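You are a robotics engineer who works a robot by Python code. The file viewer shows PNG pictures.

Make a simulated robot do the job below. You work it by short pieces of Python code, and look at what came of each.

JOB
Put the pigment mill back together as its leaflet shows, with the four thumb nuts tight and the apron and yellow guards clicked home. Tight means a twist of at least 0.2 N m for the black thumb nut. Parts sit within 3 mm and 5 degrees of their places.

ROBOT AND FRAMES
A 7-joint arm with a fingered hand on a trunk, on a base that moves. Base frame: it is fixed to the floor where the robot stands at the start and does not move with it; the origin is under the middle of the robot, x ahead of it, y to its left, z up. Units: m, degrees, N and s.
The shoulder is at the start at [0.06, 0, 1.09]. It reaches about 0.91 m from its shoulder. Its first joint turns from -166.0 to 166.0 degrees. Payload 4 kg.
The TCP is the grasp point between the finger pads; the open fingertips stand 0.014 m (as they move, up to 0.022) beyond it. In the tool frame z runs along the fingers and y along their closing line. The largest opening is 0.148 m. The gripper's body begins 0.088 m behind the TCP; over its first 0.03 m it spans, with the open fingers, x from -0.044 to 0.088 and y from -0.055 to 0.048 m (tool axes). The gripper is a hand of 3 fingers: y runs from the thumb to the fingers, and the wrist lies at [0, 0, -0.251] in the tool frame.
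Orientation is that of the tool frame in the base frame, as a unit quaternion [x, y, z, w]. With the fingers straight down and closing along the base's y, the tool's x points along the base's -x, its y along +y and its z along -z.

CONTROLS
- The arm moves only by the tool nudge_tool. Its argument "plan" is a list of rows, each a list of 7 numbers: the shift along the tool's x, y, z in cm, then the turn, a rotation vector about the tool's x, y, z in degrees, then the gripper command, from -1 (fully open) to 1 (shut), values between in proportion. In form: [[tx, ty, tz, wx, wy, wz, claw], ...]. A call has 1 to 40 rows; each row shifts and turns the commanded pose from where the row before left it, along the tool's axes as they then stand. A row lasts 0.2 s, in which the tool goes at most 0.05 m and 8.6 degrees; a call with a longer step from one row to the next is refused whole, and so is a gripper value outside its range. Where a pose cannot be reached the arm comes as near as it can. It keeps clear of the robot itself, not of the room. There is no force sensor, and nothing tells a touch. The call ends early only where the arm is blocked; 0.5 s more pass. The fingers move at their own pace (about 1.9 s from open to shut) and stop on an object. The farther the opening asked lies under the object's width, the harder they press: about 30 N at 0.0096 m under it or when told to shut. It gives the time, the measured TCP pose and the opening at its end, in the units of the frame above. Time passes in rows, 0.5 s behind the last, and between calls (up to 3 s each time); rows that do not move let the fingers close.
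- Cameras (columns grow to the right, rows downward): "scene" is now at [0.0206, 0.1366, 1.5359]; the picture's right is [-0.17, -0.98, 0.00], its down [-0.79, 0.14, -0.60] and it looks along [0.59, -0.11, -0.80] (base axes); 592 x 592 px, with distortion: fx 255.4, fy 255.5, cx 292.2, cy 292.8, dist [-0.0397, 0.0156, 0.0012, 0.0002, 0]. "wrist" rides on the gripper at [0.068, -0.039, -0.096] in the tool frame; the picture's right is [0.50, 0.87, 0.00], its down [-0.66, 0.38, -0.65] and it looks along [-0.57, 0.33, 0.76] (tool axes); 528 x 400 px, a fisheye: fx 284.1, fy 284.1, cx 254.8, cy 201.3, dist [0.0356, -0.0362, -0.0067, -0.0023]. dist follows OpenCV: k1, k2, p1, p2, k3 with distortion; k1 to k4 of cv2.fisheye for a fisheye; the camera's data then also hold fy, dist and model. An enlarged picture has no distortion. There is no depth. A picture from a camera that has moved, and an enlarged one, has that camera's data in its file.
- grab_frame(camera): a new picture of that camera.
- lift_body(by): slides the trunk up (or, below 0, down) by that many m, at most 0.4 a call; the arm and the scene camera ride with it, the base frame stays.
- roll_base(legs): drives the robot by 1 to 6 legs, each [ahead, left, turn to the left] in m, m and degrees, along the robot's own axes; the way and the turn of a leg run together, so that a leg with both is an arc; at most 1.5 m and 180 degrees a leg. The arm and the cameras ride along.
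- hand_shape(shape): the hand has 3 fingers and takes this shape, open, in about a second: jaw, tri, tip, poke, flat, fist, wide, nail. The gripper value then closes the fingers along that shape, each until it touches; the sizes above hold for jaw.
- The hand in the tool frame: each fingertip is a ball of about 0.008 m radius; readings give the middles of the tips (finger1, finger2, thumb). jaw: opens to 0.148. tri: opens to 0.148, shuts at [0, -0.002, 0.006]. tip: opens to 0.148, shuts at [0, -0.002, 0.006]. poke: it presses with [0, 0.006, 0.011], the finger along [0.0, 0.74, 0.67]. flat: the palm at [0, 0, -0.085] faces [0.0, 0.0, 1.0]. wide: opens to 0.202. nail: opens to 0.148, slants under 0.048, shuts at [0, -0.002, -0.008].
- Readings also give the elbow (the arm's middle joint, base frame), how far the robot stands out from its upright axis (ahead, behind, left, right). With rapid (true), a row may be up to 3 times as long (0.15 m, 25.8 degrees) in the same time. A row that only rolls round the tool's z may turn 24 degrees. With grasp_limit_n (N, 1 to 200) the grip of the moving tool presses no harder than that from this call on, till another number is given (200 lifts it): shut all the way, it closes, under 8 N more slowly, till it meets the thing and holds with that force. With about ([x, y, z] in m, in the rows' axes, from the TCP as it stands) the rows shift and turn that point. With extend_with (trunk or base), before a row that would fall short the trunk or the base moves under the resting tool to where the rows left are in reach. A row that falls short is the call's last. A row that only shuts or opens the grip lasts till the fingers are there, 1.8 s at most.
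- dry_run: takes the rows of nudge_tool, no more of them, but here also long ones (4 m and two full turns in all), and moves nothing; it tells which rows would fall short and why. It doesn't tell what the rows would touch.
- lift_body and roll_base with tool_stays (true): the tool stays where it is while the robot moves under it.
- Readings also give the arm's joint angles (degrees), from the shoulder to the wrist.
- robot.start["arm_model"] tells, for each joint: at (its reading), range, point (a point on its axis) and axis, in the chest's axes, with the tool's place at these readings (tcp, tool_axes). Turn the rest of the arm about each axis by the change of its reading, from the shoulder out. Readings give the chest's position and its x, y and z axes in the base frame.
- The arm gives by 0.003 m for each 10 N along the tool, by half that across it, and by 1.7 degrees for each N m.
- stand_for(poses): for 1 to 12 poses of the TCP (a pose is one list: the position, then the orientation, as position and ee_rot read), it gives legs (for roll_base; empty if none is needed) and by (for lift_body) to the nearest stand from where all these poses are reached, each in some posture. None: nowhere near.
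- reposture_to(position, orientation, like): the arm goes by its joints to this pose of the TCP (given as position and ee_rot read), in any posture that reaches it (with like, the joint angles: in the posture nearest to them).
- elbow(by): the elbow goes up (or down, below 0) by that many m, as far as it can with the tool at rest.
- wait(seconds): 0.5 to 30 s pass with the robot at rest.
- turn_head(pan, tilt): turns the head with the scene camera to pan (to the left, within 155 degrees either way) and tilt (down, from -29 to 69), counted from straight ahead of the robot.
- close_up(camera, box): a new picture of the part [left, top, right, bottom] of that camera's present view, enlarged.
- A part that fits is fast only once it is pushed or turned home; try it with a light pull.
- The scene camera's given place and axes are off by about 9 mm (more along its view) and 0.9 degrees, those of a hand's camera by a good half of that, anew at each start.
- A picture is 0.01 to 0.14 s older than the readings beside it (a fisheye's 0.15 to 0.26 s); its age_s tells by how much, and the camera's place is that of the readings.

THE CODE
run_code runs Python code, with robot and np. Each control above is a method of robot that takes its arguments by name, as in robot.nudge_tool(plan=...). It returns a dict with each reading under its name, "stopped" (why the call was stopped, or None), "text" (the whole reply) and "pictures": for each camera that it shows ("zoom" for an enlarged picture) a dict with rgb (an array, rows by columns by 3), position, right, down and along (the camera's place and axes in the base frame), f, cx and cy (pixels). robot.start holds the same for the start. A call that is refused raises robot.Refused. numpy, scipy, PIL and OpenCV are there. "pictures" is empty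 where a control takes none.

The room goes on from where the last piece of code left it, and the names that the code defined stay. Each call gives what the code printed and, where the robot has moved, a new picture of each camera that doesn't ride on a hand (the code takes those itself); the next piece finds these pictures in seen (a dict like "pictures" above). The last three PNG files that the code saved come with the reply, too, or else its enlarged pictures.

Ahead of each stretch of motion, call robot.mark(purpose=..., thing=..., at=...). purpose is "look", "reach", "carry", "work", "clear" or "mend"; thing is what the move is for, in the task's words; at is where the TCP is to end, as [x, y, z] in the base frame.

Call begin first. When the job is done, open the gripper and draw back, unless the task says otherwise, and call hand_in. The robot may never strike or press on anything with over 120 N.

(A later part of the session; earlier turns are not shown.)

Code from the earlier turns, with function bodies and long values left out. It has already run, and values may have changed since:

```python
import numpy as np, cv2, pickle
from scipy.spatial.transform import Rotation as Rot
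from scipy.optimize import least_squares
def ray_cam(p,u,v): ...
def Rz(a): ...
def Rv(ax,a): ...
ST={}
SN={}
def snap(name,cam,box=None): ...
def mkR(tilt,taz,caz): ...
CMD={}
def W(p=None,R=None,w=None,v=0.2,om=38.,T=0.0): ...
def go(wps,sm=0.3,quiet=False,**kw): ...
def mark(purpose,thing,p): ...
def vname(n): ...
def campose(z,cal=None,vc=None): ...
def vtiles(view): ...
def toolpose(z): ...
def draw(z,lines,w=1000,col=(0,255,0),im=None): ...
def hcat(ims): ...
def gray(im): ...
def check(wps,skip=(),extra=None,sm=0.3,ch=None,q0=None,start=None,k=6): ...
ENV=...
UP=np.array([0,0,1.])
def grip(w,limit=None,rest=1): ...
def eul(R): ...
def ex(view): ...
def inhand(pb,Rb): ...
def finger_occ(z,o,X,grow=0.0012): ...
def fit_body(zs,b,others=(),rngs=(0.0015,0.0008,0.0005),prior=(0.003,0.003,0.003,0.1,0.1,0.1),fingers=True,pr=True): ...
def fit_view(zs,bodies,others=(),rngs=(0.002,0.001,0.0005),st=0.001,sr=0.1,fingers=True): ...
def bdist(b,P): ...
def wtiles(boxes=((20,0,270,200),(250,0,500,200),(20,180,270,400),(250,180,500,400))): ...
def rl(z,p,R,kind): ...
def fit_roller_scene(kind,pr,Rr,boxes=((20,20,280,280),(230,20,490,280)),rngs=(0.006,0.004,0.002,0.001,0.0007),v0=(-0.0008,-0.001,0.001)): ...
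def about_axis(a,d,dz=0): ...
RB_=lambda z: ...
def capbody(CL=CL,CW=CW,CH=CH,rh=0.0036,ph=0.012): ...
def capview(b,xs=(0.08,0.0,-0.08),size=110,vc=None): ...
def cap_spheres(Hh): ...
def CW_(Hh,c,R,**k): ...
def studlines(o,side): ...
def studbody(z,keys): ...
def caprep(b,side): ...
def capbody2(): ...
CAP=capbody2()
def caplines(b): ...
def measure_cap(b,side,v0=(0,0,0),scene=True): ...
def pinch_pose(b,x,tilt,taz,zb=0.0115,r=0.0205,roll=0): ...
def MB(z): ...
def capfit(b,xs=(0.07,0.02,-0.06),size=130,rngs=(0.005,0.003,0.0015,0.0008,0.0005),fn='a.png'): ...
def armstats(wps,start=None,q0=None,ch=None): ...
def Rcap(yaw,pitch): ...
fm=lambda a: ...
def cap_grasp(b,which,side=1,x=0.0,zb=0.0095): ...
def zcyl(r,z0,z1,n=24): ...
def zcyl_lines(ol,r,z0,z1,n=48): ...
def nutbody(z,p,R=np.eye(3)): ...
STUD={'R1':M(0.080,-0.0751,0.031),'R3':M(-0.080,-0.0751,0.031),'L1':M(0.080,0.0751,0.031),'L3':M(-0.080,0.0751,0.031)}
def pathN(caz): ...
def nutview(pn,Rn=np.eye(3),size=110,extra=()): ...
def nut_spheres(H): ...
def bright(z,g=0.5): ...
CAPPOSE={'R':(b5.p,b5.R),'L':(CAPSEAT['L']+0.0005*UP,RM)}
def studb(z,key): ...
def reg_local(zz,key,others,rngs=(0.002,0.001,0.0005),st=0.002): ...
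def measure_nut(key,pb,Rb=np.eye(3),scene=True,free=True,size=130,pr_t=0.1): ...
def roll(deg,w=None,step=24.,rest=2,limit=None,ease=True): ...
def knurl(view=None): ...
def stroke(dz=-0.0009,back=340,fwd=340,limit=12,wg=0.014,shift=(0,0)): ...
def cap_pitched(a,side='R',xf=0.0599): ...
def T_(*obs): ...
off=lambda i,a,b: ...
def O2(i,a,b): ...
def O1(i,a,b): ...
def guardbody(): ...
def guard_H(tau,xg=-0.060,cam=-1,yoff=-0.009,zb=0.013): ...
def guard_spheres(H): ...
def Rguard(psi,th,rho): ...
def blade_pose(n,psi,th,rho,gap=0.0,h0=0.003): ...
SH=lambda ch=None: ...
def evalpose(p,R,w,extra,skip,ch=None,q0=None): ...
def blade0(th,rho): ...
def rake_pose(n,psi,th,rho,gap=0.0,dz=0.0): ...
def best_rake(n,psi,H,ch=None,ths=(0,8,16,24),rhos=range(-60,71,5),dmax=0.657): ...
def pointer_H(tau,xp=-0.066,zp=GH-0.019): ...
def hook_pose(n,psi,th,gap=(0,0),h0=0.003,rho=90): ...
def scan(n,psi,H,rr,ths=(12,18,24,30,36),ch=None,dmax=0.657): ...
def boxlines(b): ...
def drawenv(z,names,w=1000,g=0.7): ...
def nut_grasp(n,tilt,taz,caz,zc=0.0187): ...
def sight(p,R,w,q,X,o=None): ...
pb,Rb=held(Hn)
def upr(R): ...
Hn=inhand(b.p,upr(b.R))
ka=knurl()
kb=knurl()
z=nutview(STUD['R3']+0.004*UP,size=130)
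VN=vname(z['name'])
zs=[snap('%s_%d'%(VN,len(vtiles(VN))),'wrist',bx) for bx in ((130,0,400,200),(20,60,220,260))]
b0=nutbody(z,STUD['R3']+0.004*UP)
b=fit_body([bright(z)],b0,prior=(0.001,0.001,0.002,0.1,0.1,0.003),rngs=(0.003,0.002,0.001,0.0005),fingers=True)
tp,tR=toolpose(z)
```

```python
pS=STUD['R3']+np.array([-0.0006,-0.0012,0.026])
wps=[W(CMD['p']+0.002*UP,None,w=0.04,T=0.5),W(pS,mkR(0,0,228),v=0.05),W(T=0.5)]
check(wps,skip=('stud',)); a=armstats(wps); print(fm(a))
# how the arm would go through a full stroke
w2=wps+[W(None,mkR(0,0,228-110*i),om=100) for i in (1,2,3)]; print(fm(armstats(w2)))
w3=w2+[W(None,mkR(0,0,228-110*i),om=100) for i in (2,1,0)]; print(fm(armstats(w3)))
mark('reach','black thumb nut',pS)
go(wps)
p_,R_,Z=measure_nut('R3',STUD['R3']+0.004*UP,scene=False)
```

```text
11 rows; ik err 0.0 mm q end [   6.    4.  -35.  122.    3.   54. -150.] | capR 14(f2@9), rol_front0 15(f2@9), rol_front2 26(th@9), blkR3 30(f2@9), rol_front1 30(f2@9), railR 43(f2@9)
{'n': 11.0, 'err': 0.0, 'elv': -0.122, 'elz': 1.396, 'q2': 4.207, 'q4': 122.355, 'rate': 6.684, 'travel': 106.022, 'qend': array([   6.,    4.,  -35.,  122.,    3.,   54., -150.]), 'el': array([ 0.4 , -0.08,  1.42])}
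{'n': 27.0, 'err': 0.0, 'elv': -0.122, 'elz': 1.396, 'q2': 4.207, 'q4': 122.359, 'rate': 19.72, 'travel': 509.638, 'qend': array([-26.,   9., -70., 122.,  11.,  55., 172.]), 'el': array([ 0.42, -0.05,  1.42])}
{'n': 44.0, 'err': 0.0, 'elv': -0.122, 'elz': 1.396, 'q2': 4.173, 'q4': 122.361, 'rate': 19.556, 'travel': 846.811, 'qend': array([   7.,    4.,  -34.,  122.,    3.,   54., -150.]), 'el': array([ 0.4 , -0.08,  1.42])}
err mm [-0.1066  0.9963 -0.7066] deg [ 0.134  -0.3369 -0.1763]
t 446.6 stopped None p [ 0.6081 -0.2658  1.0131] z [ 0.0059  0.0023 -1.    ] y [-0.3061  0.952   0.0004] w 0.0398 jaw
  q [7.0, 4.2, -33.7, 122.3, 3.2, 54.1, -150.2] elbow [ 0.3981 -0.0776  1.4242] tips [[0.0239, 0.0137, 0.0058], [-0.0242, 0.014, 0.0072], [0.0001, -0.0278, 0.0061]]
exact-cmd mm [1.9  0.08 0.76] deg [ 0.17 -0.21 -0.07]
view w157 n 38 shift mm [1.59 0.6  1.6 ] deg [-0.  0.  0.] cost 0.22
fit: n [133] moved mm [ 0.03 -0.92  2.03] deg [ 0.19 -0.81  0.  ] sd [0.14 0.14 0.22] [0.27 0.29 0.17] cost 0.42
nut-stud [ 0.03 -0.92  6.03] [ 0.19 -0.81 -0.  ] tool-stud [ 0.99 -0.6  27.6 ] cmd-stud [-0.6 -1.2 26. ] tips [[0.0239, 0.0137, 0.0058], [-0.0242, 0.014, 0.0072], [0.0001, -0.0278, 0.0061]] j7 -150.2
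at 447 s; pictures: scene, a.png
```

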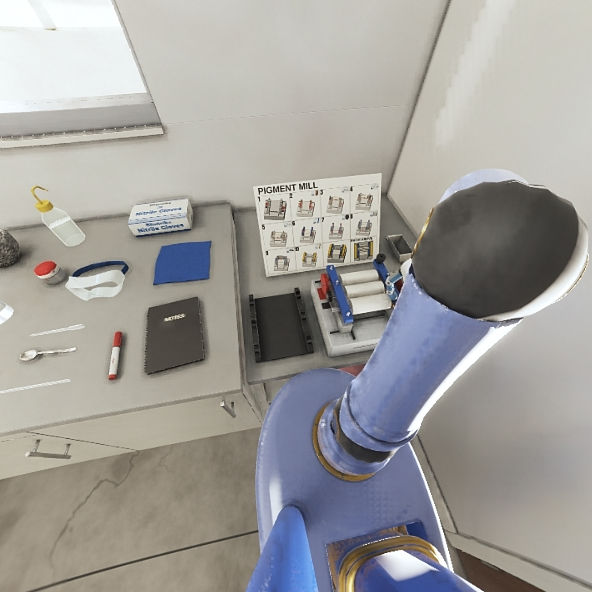

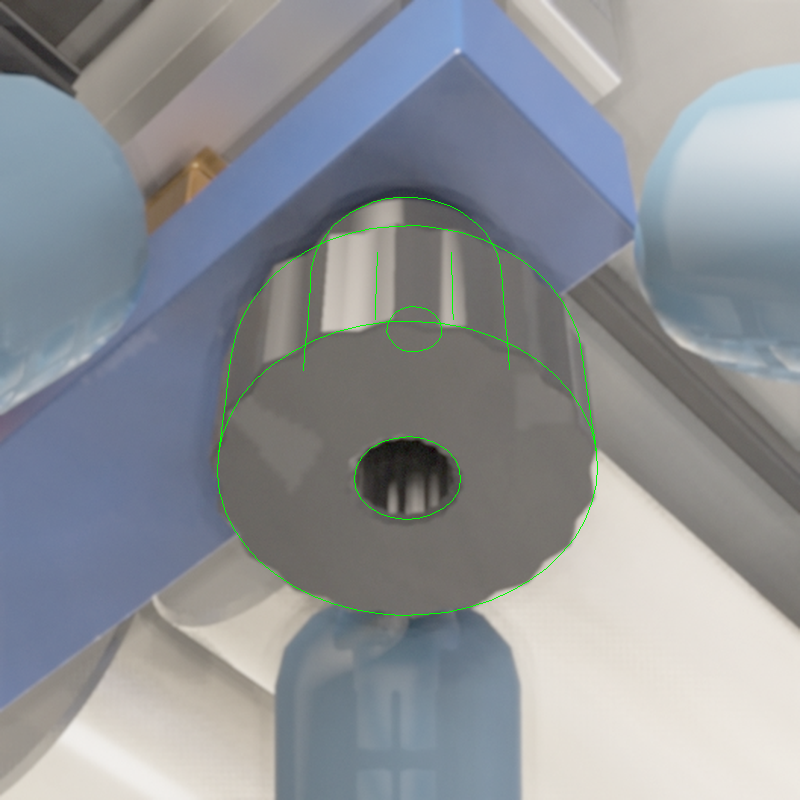

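```python
print(ST['joints allow a turn about the tool\'s z of'])
mark('work','black thumb nut',pS-0.004*UP)
go([W(CMD['p']+np.array([-0.0004,0,-0.0003]),None,w=0.032,T=0.2)],sm=0.0,quiet=True)
grip(0.014,12,rest=1); k0=knurl()
go([W(CMD['p']-0.0008*UP,CMD['R']@Rz(7),T=0.2)],sm=0.0,quiet=True)
roll(308); k1=knurl(); print(ST['joint angles'],ST['fingertips'])
TURN={'R1':1365,'R3':315}
hcat([draw(bright(k),[],800) for k in (k0,k1)]).save('c.png')
k0,k1=stroke(dz=-0.0005,back=332,fwd=332); TURN['R3']+=332
p_,R_,Z=measure_nut('R3',STUD['R3']+0.002*UP,scene=False,pr_t=0.01)
```

```text
[360.0, -20.0]
err mm [-0.65    0.3718 -0.1066] deg [ 0.134  -0.3369 -0.1763]
t 449.1 width 0.0215 r [0.0176 0.0181 0.0163] z [0.0049 0.0048 0.0057] None
err mm [0.2136 0.6043 1.1934] deg [ 0.1135 -0.2296  0.0974]
err mm [ 1.1703 -0.7128 -0.9066] deg [-0.1565 -0.2027 -0.096 ]
[-16.2, 6.4, -58.6, 122.5, 6.8, 54.1, 161.1] [[0.0152, 0.0089, 0.0049], [-0.0158, 0.0089, 0.0048], [0.0001, -0.0167, 0.0048]]
t 455.1 width 0.0376 r [0.0252 0.027  0.026 ] z [0.0052 0.0058 0.0065] None
err mm [ 1.2351  1.1108 -0.7066] deg [ 0.2244  0.0467 -0.0878]
err mm [ 0.4661 -0.1614 -1.0066] deg [ 0.1355 -0.0889 -0.3436]
t 461.5 width 0.0212 r [0.0179 0.0183 0.0182] z [0.0063 0.0067 0.0055] None
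err mm [ 1.3548  1.6988 -1.7066] deg [ 0.2027 -0.1566 -0.3478]
[-16.5, 6.8, -59.1, 122.7, 7.6, 54.0, 160.5] [[0.0159, 0.0089, 0.0046], [-0.0169, 0.0087, 0.0046], [0.0002, -0.0174, 0.0043]]
exact-cmd mm [ 2.32  0.91 -0.61] deg [ 0.23 -0.32 -0.42]
view w162 n 23 shift mm [1.6  0.39 0.08] deg [-0. -0.  0.] cost 0.43
fit: n [125] moved mm [ 0.49 -1.56  2.77] deg [ 0.17 -0.04 -0.  ] sd [0.1  0.18 0.23] [0.21 0.27 0.17] cost 0.57
nut-stud [ 0.49 -1.56  4.77] [ 0.17 -0.04 -0.  ] tool-stud [ 0.6  -0.81 24.48] cmd-stud [-1.  -1.2 24.4] tips [[0.0159, 0.0089, 0.0046], [-0.0169, 0.0087, 0.0046], [0.0002, -0.0174, 0.0043]] j7 160.5
at 465 s; pictures: scene, c.png, b.png, a.png
```

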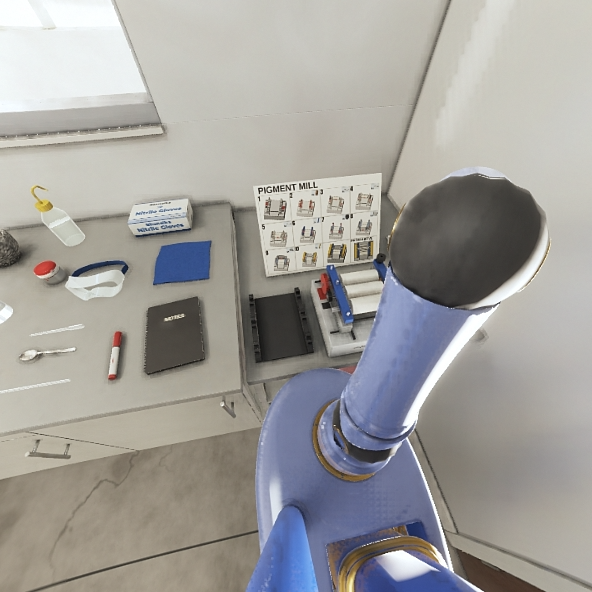

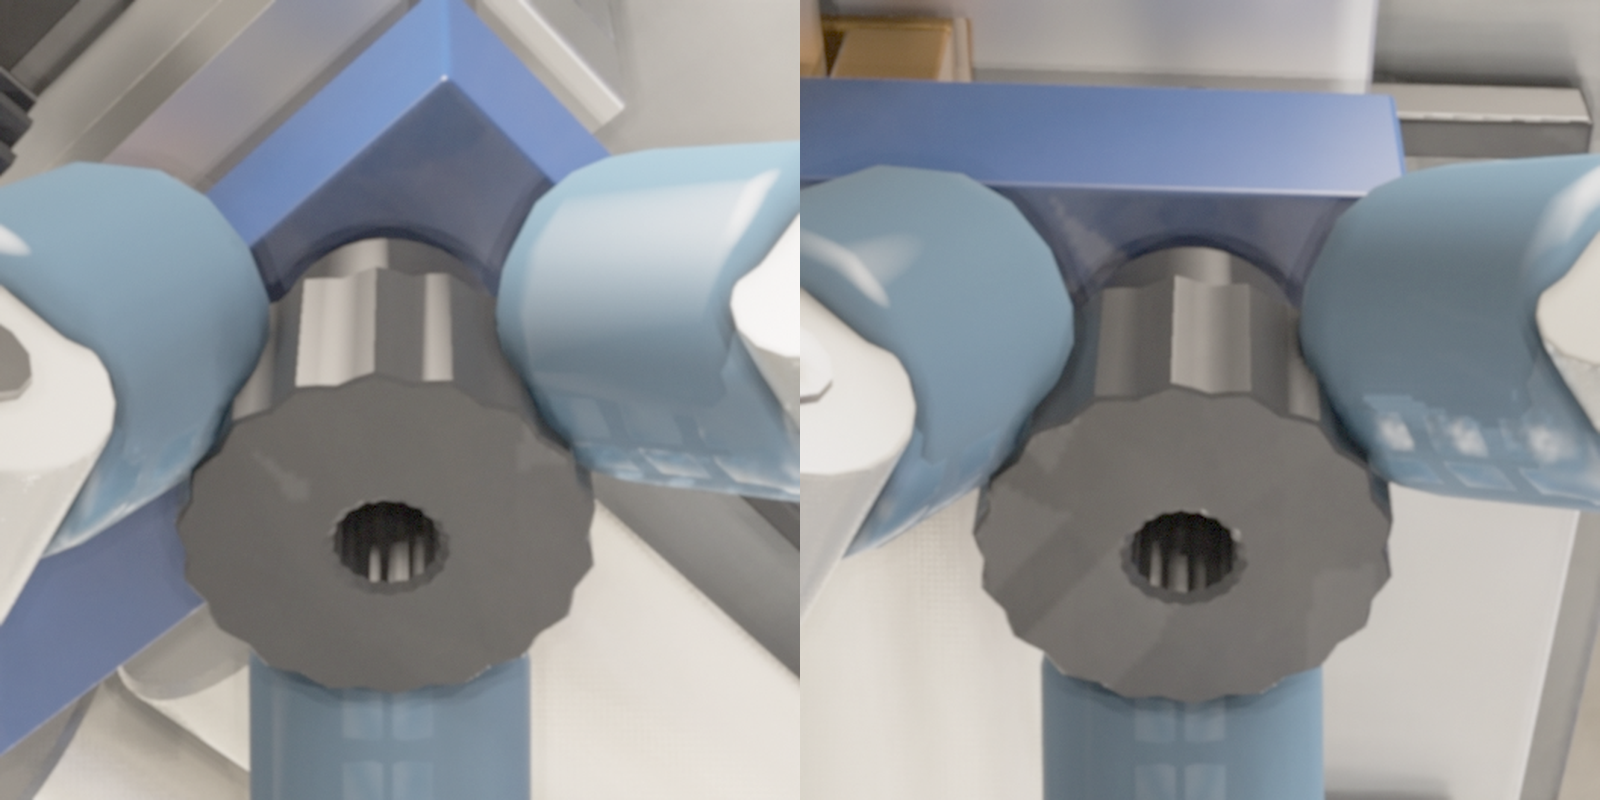

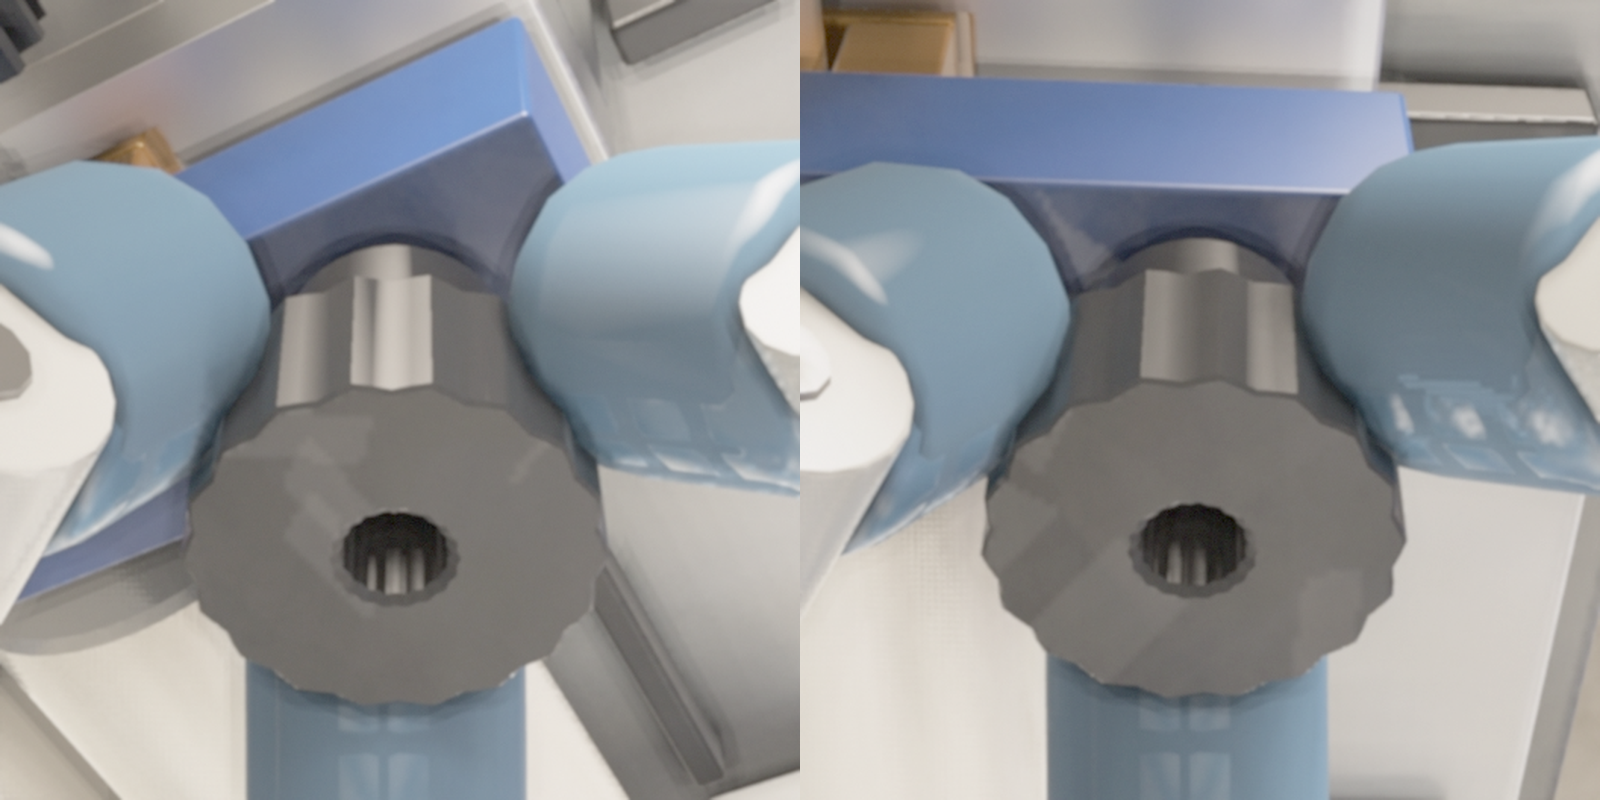

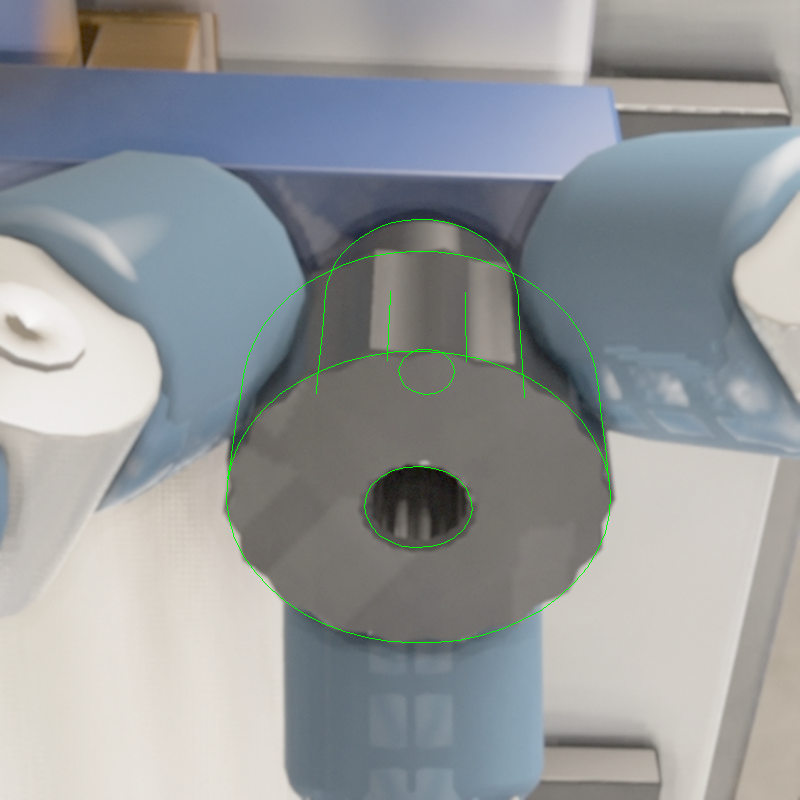

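```python
NR=0.013
k0,k1=stroke(dz=-0.0007,back=332,fwd=332); TURN['R3']+=332; ka=k1
k0,k1=stroke(dz=-0.0009,back=332,fwd=332); TURN['R3']+=332
hcat([draw(bright(k),[],800) for k in (ka,k0,k1)]).save('b.png'); ex(vname(k1['name'])); print(TURN)
```

```text
t 466.3 width 0.0358 r [0.0262 0.0264 0.0267] z [0.0056 0.006  0.0058] None
err mm [ 0.9827  1.8765 -0.5066] deg [ 0.2476 -0.0655 -0.2382]
err mm [0.6289 1.6424 1.2934] deg [ 0.3367  0.07   -0.449 ]
t 471.5 width 0.0212 r [0.0172 0.018  0.0169] z [0.0049 0.0049 0.0049] None
err mm [-0.7247  1.5096 -0.2066] deg [ 0.1494 -0.3098 -0.4392]
[-13.9, 6.2, -56.3, 122.8, 6.7, 53.9, 161.4] [[0.0148, 0.0087, 0.0049], [-0.0153, 0.0096, 0.0052], [-0.0003, -0.0166, 0.0061]]
t 476.6 width 0.0375 r [0.0254 0.0264 0.0263] z [0.0057 0.0059 0.0055] None
err mm [ 0.2319  0.1924 -0.9066] deg [ 0.3598 -0.0422  0.0175]
err mm [-0.0621  0.2522 -0.3066] deg [ 0.2477 -0.0655 -0.0878]
t 482.7 width 0.0222 r [0.017  0.0191 0.018 ] z [0.0053 0.0053 0.0046] None
err mm [-0.0621  0.2522 -0.8066] deg [ 0.0959 -0.4626 -0.1873]
[-14.2, 6.5, -56.8, 122.7, 7.2, 53.8, 160.6] [[0.0153, 0.0075, 0.0053], [-0.0167, 0.0092, 0.0053], [0.0003, -0.017, 0.0048]]
exact-cmd mm [ 0.93  0.42 -0.11] deg [ 0.23 -0.31 -0.22]
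{'R1': 1365, 'R3': 1311}
at 486 s; pictures: scene
```

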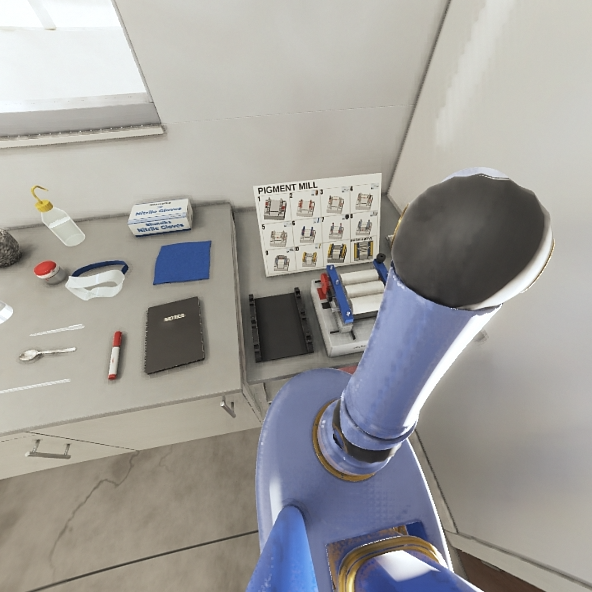

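```python
kp=k1
k0,k1=stroke(dz=-0.0004,back=330,fwd=150,limit=16,wg=0.012); TURN['R3']+=150
ex(vname(k1['name']))
hcat([draw(bright(k),[],660) for k in (kp,k0,k1)]).save('c.png')
```

```text
t 487.8 width 0.0371 r [0.0266 0.0249 0.0256] z [0.0063 0.0052 0.0063] None
err mm [0.6272 1.1325 0.7934] deg [-0.0214  0.1125  0.0173]
err mm [0.7053 1.0145 1.1934] deg [ 0.0912  0.134  -0.1948]
t 493.5 width 0.0201 r [0.0178 0.0178 0.0167] z [0.0056 0.006  0.0051] None
err mm [ 0.1008  2.056  -0.2066] deg [ 0.1033  0.0498 -0.4392]
[-0.9, 5.0, -42.0, 122.8, 4.1, 53.7, -15.9] [[0.0152, 0.008, 0.0061], [-0.0154, 0.0087, 0.0046], [0.0008, -0.0167, 0.0051]]
exact-cmd mm [ 1.16  1.67 -0.38] deg [ 0.05  0.09 -0.32]
at 496 s; pictures: scene, b.png, c.png
```

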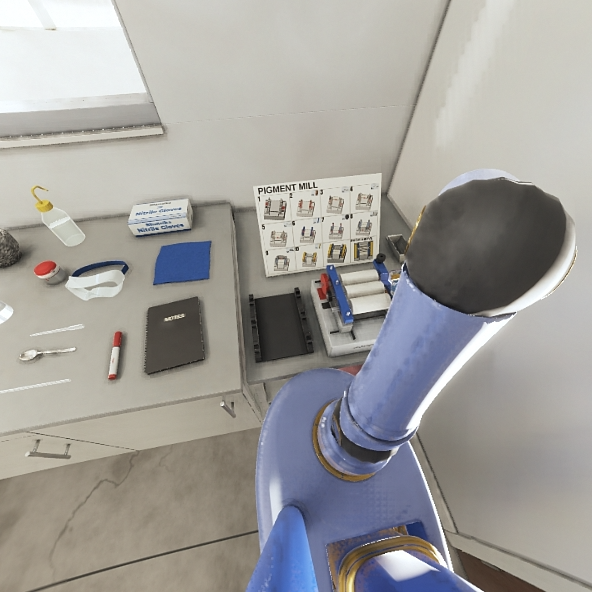

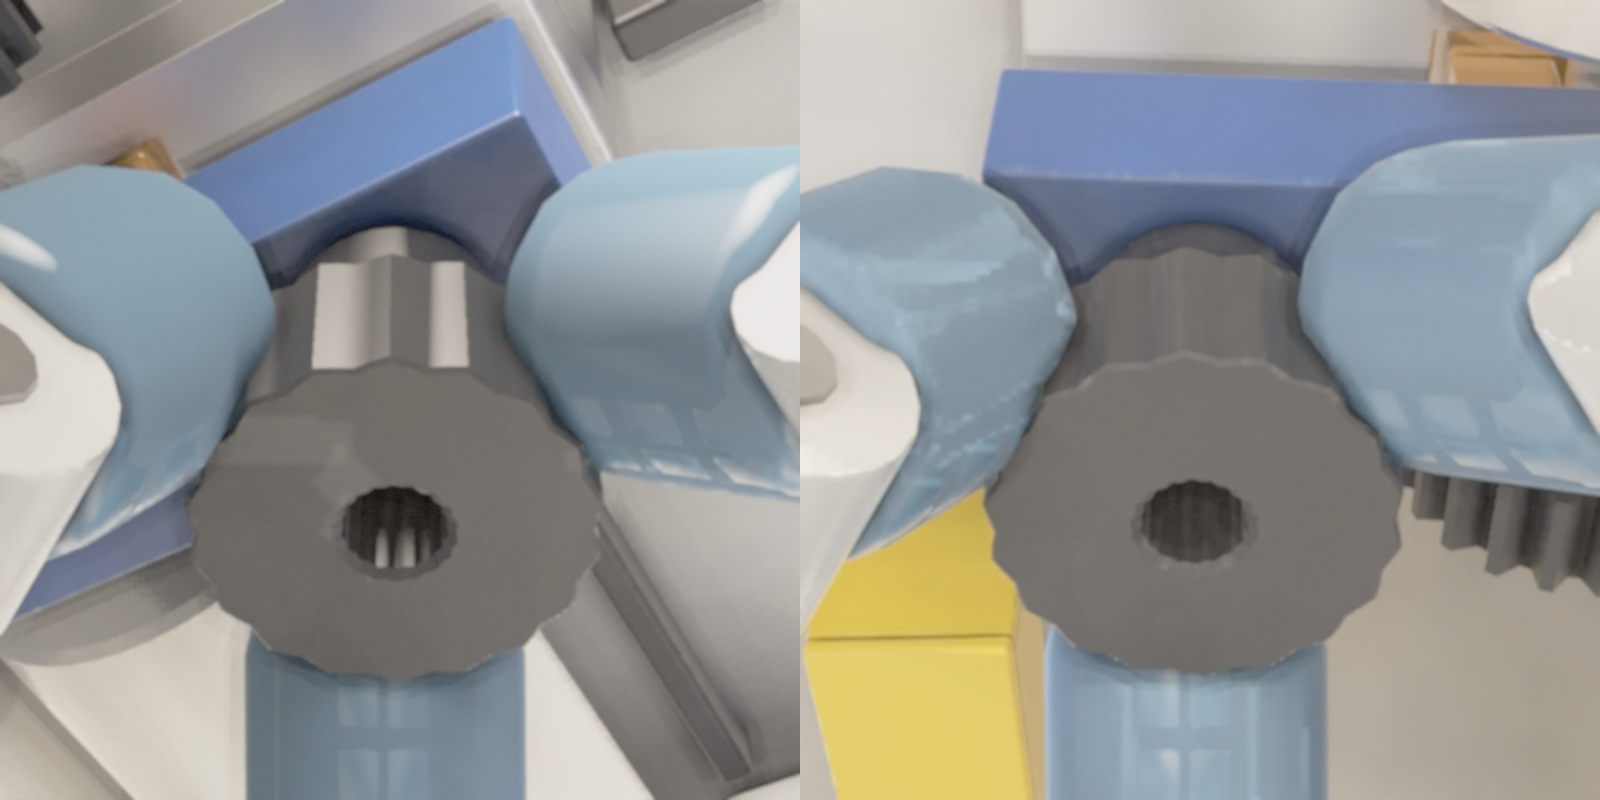

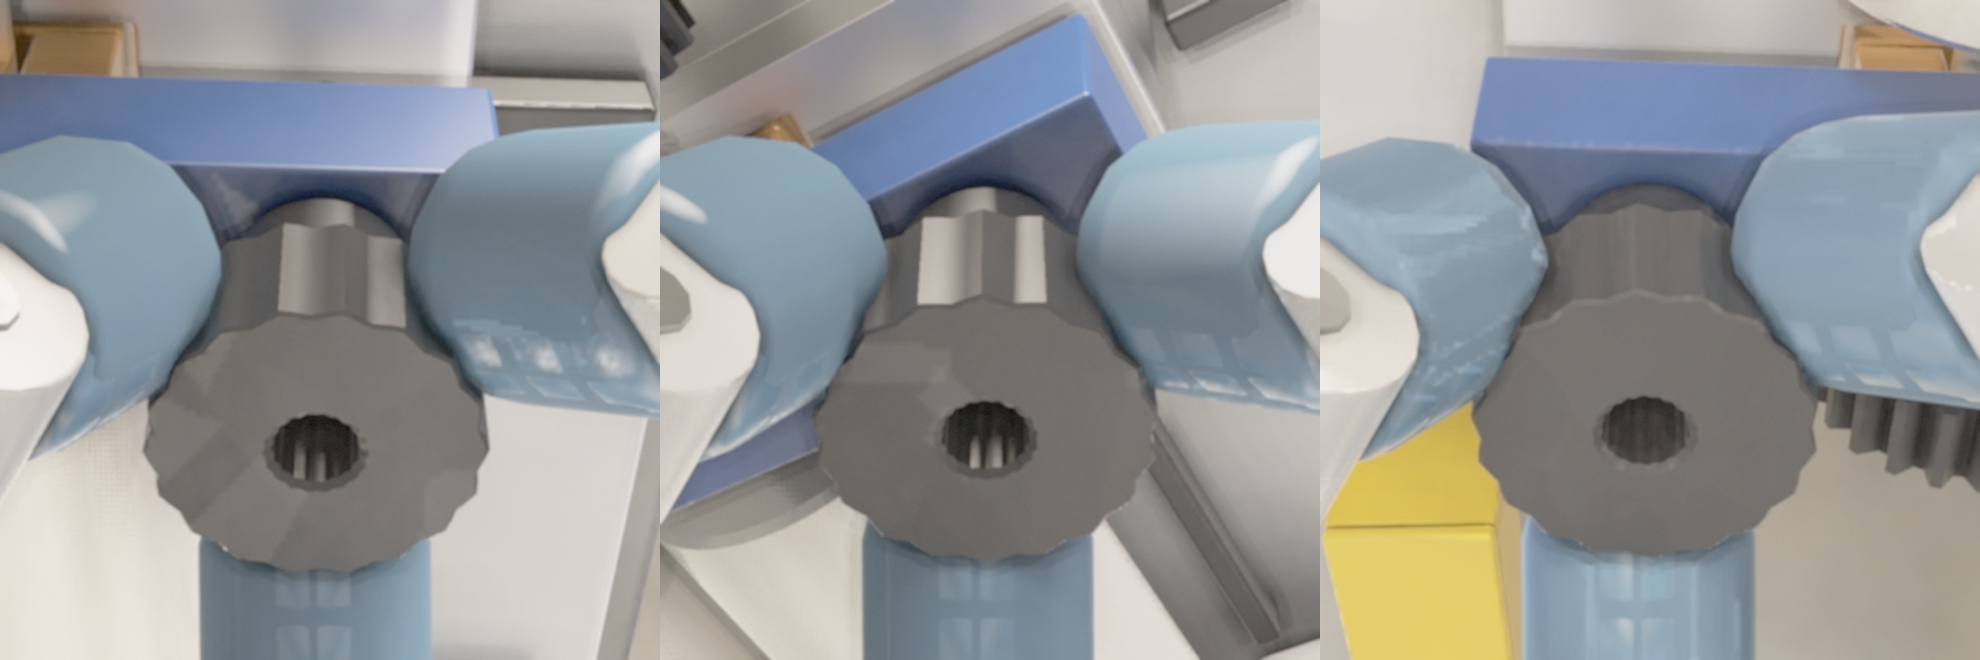

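```python
def turn(a,key):
    global k1
    k0=k1; roll(a); TURN[key]+=a; k1=knurl(); ex(vname(k1['name'])); print(ST['joint angles'],ST['fingertips'],TURN)
    hcat([draw(bright(k),[],800) for k in (k0,k1)]).save('b.png')
turn(70,'R3')
```

```text
err mm [ 0.2387  2.232  -0.1066] deg [ 0.2263 -0.0369 -0.3724]
exact-cmd mm [0.64 1.49 0.19] deg [ 0.27 -0.12 -0.33]
[-4.5, 5.4, -46.2, 122.7, 5.2, 53.9, 52.8] [[0.0159, 0.0068, 0.0054], [-0.0146, 0.0091, 0.0055], [-0.0008, -0.0173, 0.0059]] {'R1': 1365, 'R3': 1531}
at 497 s; pictures: scene, b.png
```

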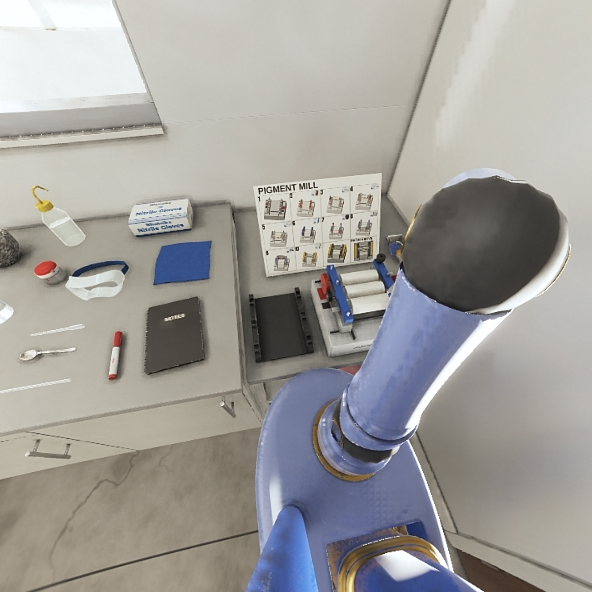

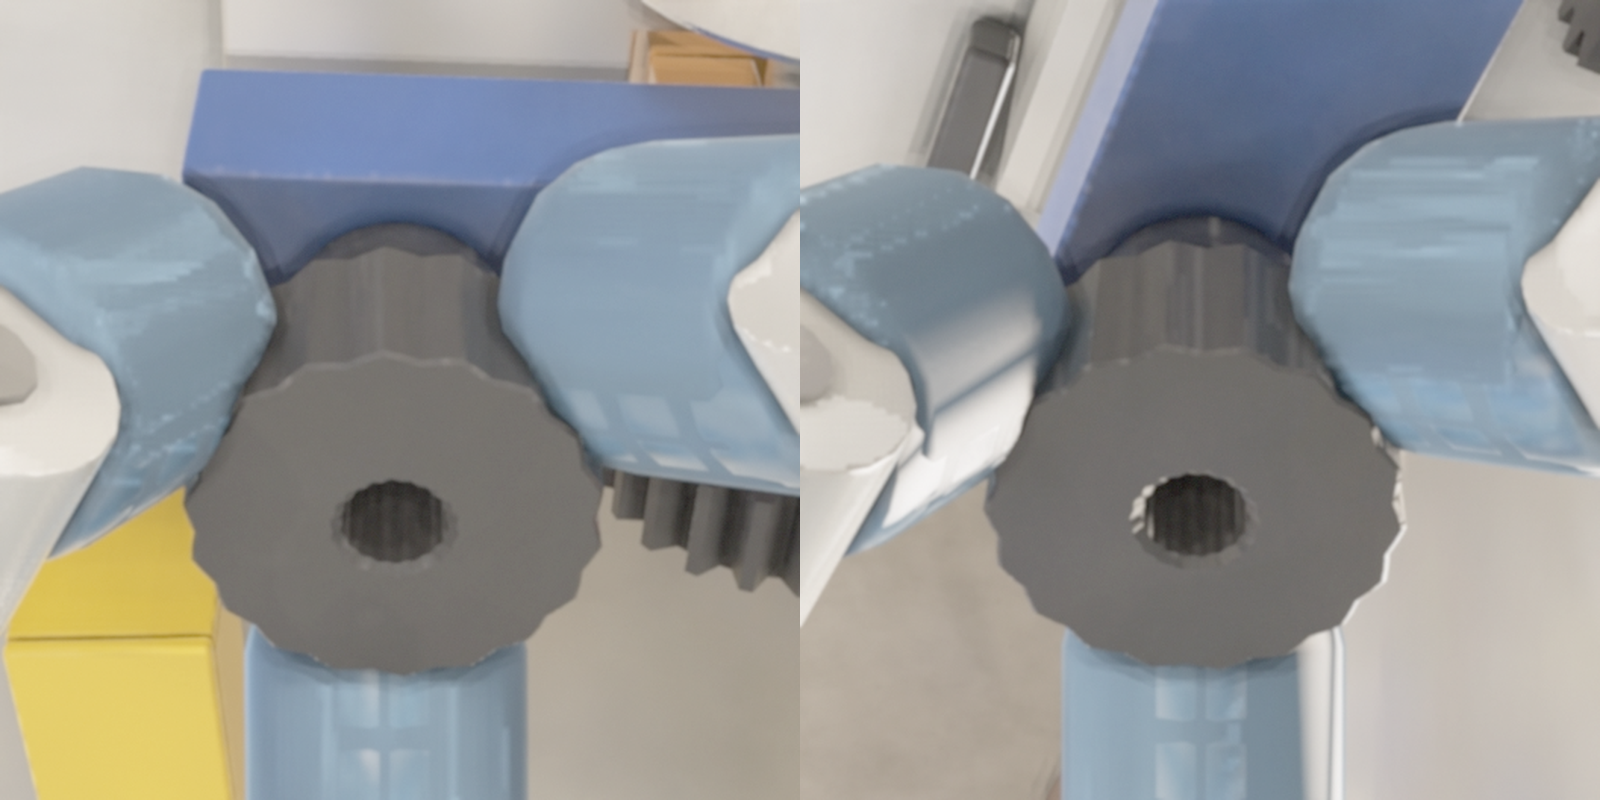

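```python
turn(50,'R3')
```

```text
err mm [ 1.0557  0.2289 -1.2066] deg [ 0.1895 -0.129  -0.0395]
exact-cmd mm [ 1.78 -0.52  0.09] deg [ 0.31 -0.16  0.21]
[-7.8, 5.9, -49.7, 122.6, 5.9, 53.8, 101.7] [[0.0148, 0.0043, 0.0045], [-0.0143, 0.0106, 0.005], [-0.0008, -0.0173, 0.0059]] {'R1': 1365, 'R3': 1581}
at 499 s; pictures: scene, b.png
```

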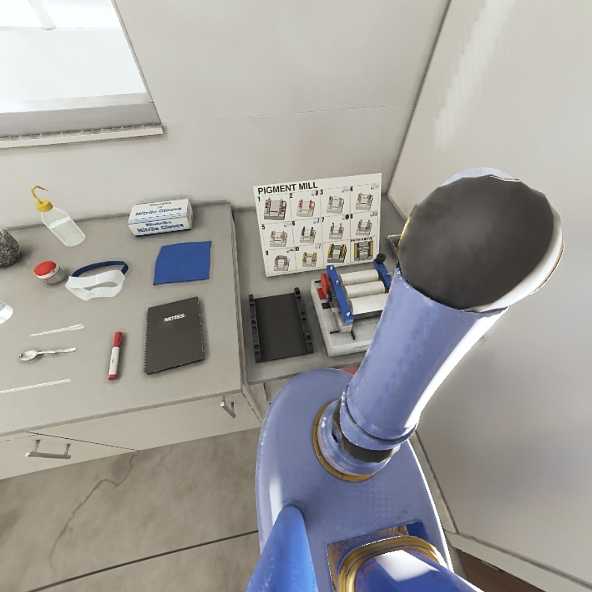

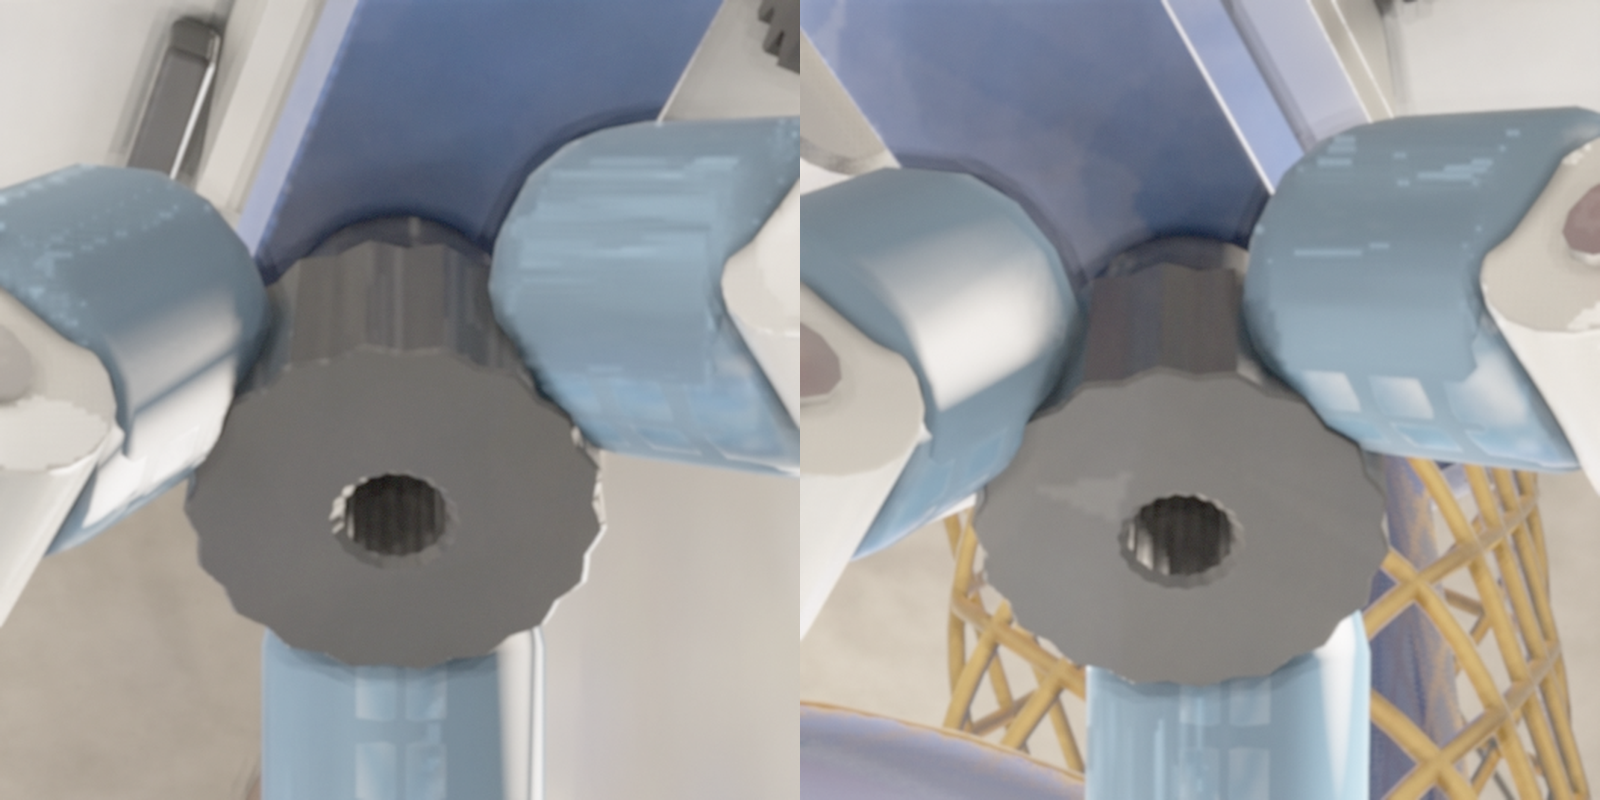

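```python
turn(30,'R3')
TW0=wtiles(((0,0,260,200),(260,0,520,200),(0,200,260,400),(260,200,520,400)))
```

```text
err mm [ 0.6837  0.4066 -0.5066] deg [ 0.1495 -0.1735  0.5234]
exact-cmd mm [ 1.63  0.68 -1.51] deg [ 0.2  -0.32  0.42]
[-9.9, 6.1, -52.2, 122.7, 6.5, 53.7, 130.6] [[0.0158, 0.0057, 0.0052], [-0.015, 0.01, 0.0058], [0.0002, -0.0163, 0.0055]] {'R1': 1365, 'R3': 1611}
exact-cmd mm [ 1.63  0.68 -1.51] deg [ 0.2  -0.32  0.42]
at 500 s; pictures: scene, b.png
```

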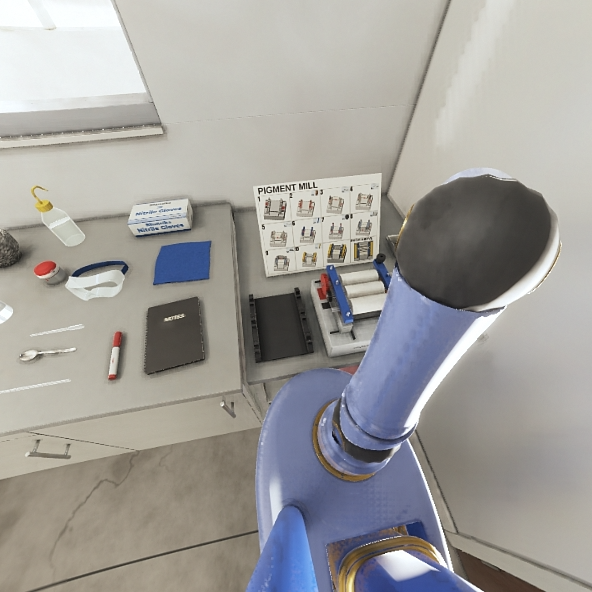

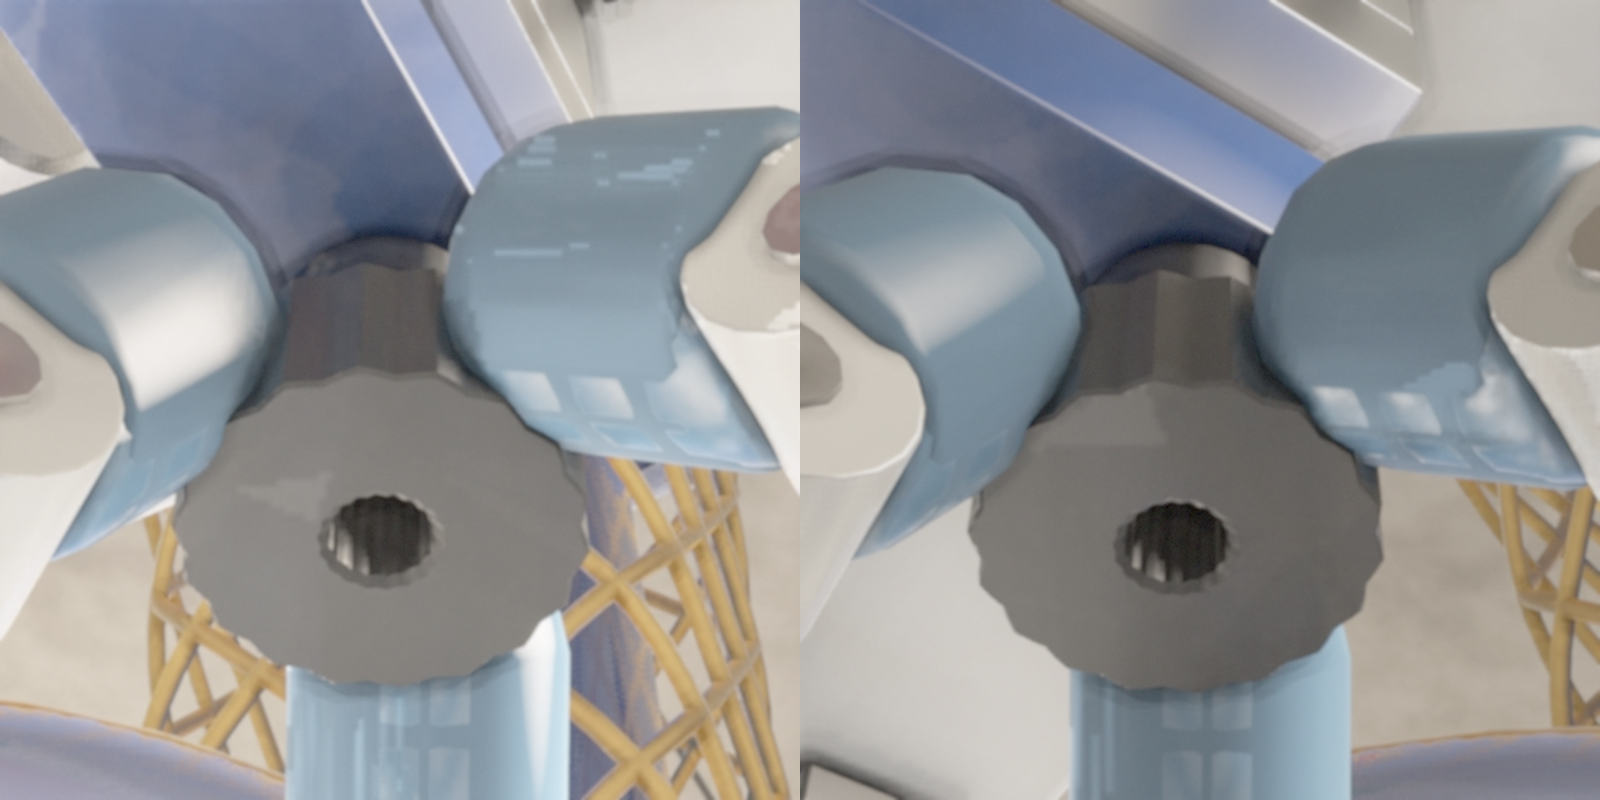

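```python
grip(0.037,rest=2)
TW1=wtiles(((0,0,260,200),(260,0,520,200),(0,200,260,400),(260,200,520,400)))
def relrot(TA,TB,near=None):
    """turn of the hand about the vertical between two sets of tiles, from the scene's features"""
    RA=[];RB=[]
    for a,b_ in zip(TA,TB):
        ga,gb=[cv2.createCLAHE(3,(4,4)).apply(gray(y['rgb'])) for y in (a,b_)]
        P=cv2.goodFeaturesToTrack(ga,400,0.02,6)
        if P is None: continue
        Q,st_,er=cv2.calcOpticalFlowPyrLK(ga,gb,P,None,winSize=(21,21),maxLevel=3); P2_,st2,_=cv2.calcOpticalFlowPyrLK(gb,ga,Q,None,winSize=(21,21),maxLevel=3)
        ok=(st_[:,0]>0)&(st2[:,0]>0)&(np.linalg.norm(P2_-P,axis=2)[:,0]<0.2)
        oa,Ra=campose(a)
        for p,q in zip(P[ok,0],Q[ok,0]):
            da=Ra@ray_cam(a,*p); db=Ra@ray_cam(b_,*q)
            if not (finger_occ(a,oa,(oa+da*0.3)[None],0.006)[0] or finger_occ(b_,campose(b_)[0],(campose(b_)[0]+db*0.3)[None],0.006)[0]): RA.append(da); RB.append(db)
    RA=np.array(RA); RB=np.array(RB); o=campose(TA[0])[0]
    # rough depth: first hit with the room model, else 1 m
    ts=np.linspace(0.05,1.2,116); D=[]
    for d in RA:
        X=o+ts[:,None]*d; h=np.min([bdist(b,X) for b in ENV.values()],0)<0.004; D.append(ts[h.argmax()] if h.any() else 1.2)
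    X=o+np.array(D)[:,None]*RA; piv=CMD['p']
    def f(x):
        Rr=Rot.from_rotvec(x[3:]).as_matrix(); o2=piv+Rr@(o-piv)+x[:3]; e=X-o2; e/=np.linalg.norm(e,axis=1)[:,None]
        return (e-RB@Rr.T).ravel()*1000
    s=least_squares(f,np.zeros(6),loss='cauchy',f_scale=0.4,x_scale=1e-3); sd=np.sqrt(np.diag(np.linalg.inv(s.jac.T@s.jac)))*0.4
    print('n',len(X),'shift mm',(1000*s.x[:3]).round(2),'deg',np.degrees(s.x[3:]).round(3),'sd',np.degrees(sd[3:]).round(3),'med res',np.median(np.abs(s.fun)).round(2),'=> twist N m',round(-np.degrees(s.x[5])/1.7,3))
relrot(TW0,TW1)
hcat([draw(SN[vname(T[0]['name'])],[]) for T in (TW0,TW1)]).save('a.png')
```

```text
t 501.4 width 0.0367 r [0.0268 0.0273 0.0272] z [0.0062 0.0064 0.0059] None
exact-cmd mm [1.7  1.23 0.34] deg [ 0.19 -0.23  0.1 ]
n 552 shift mm [-0.72  0.4   0.72] deg [-0.036  0.002 -0.372] sd [0.004 0.003 0.002] med res 0.17 => twist N m 0.219
at 501 s; pictures: scene, a.png
```

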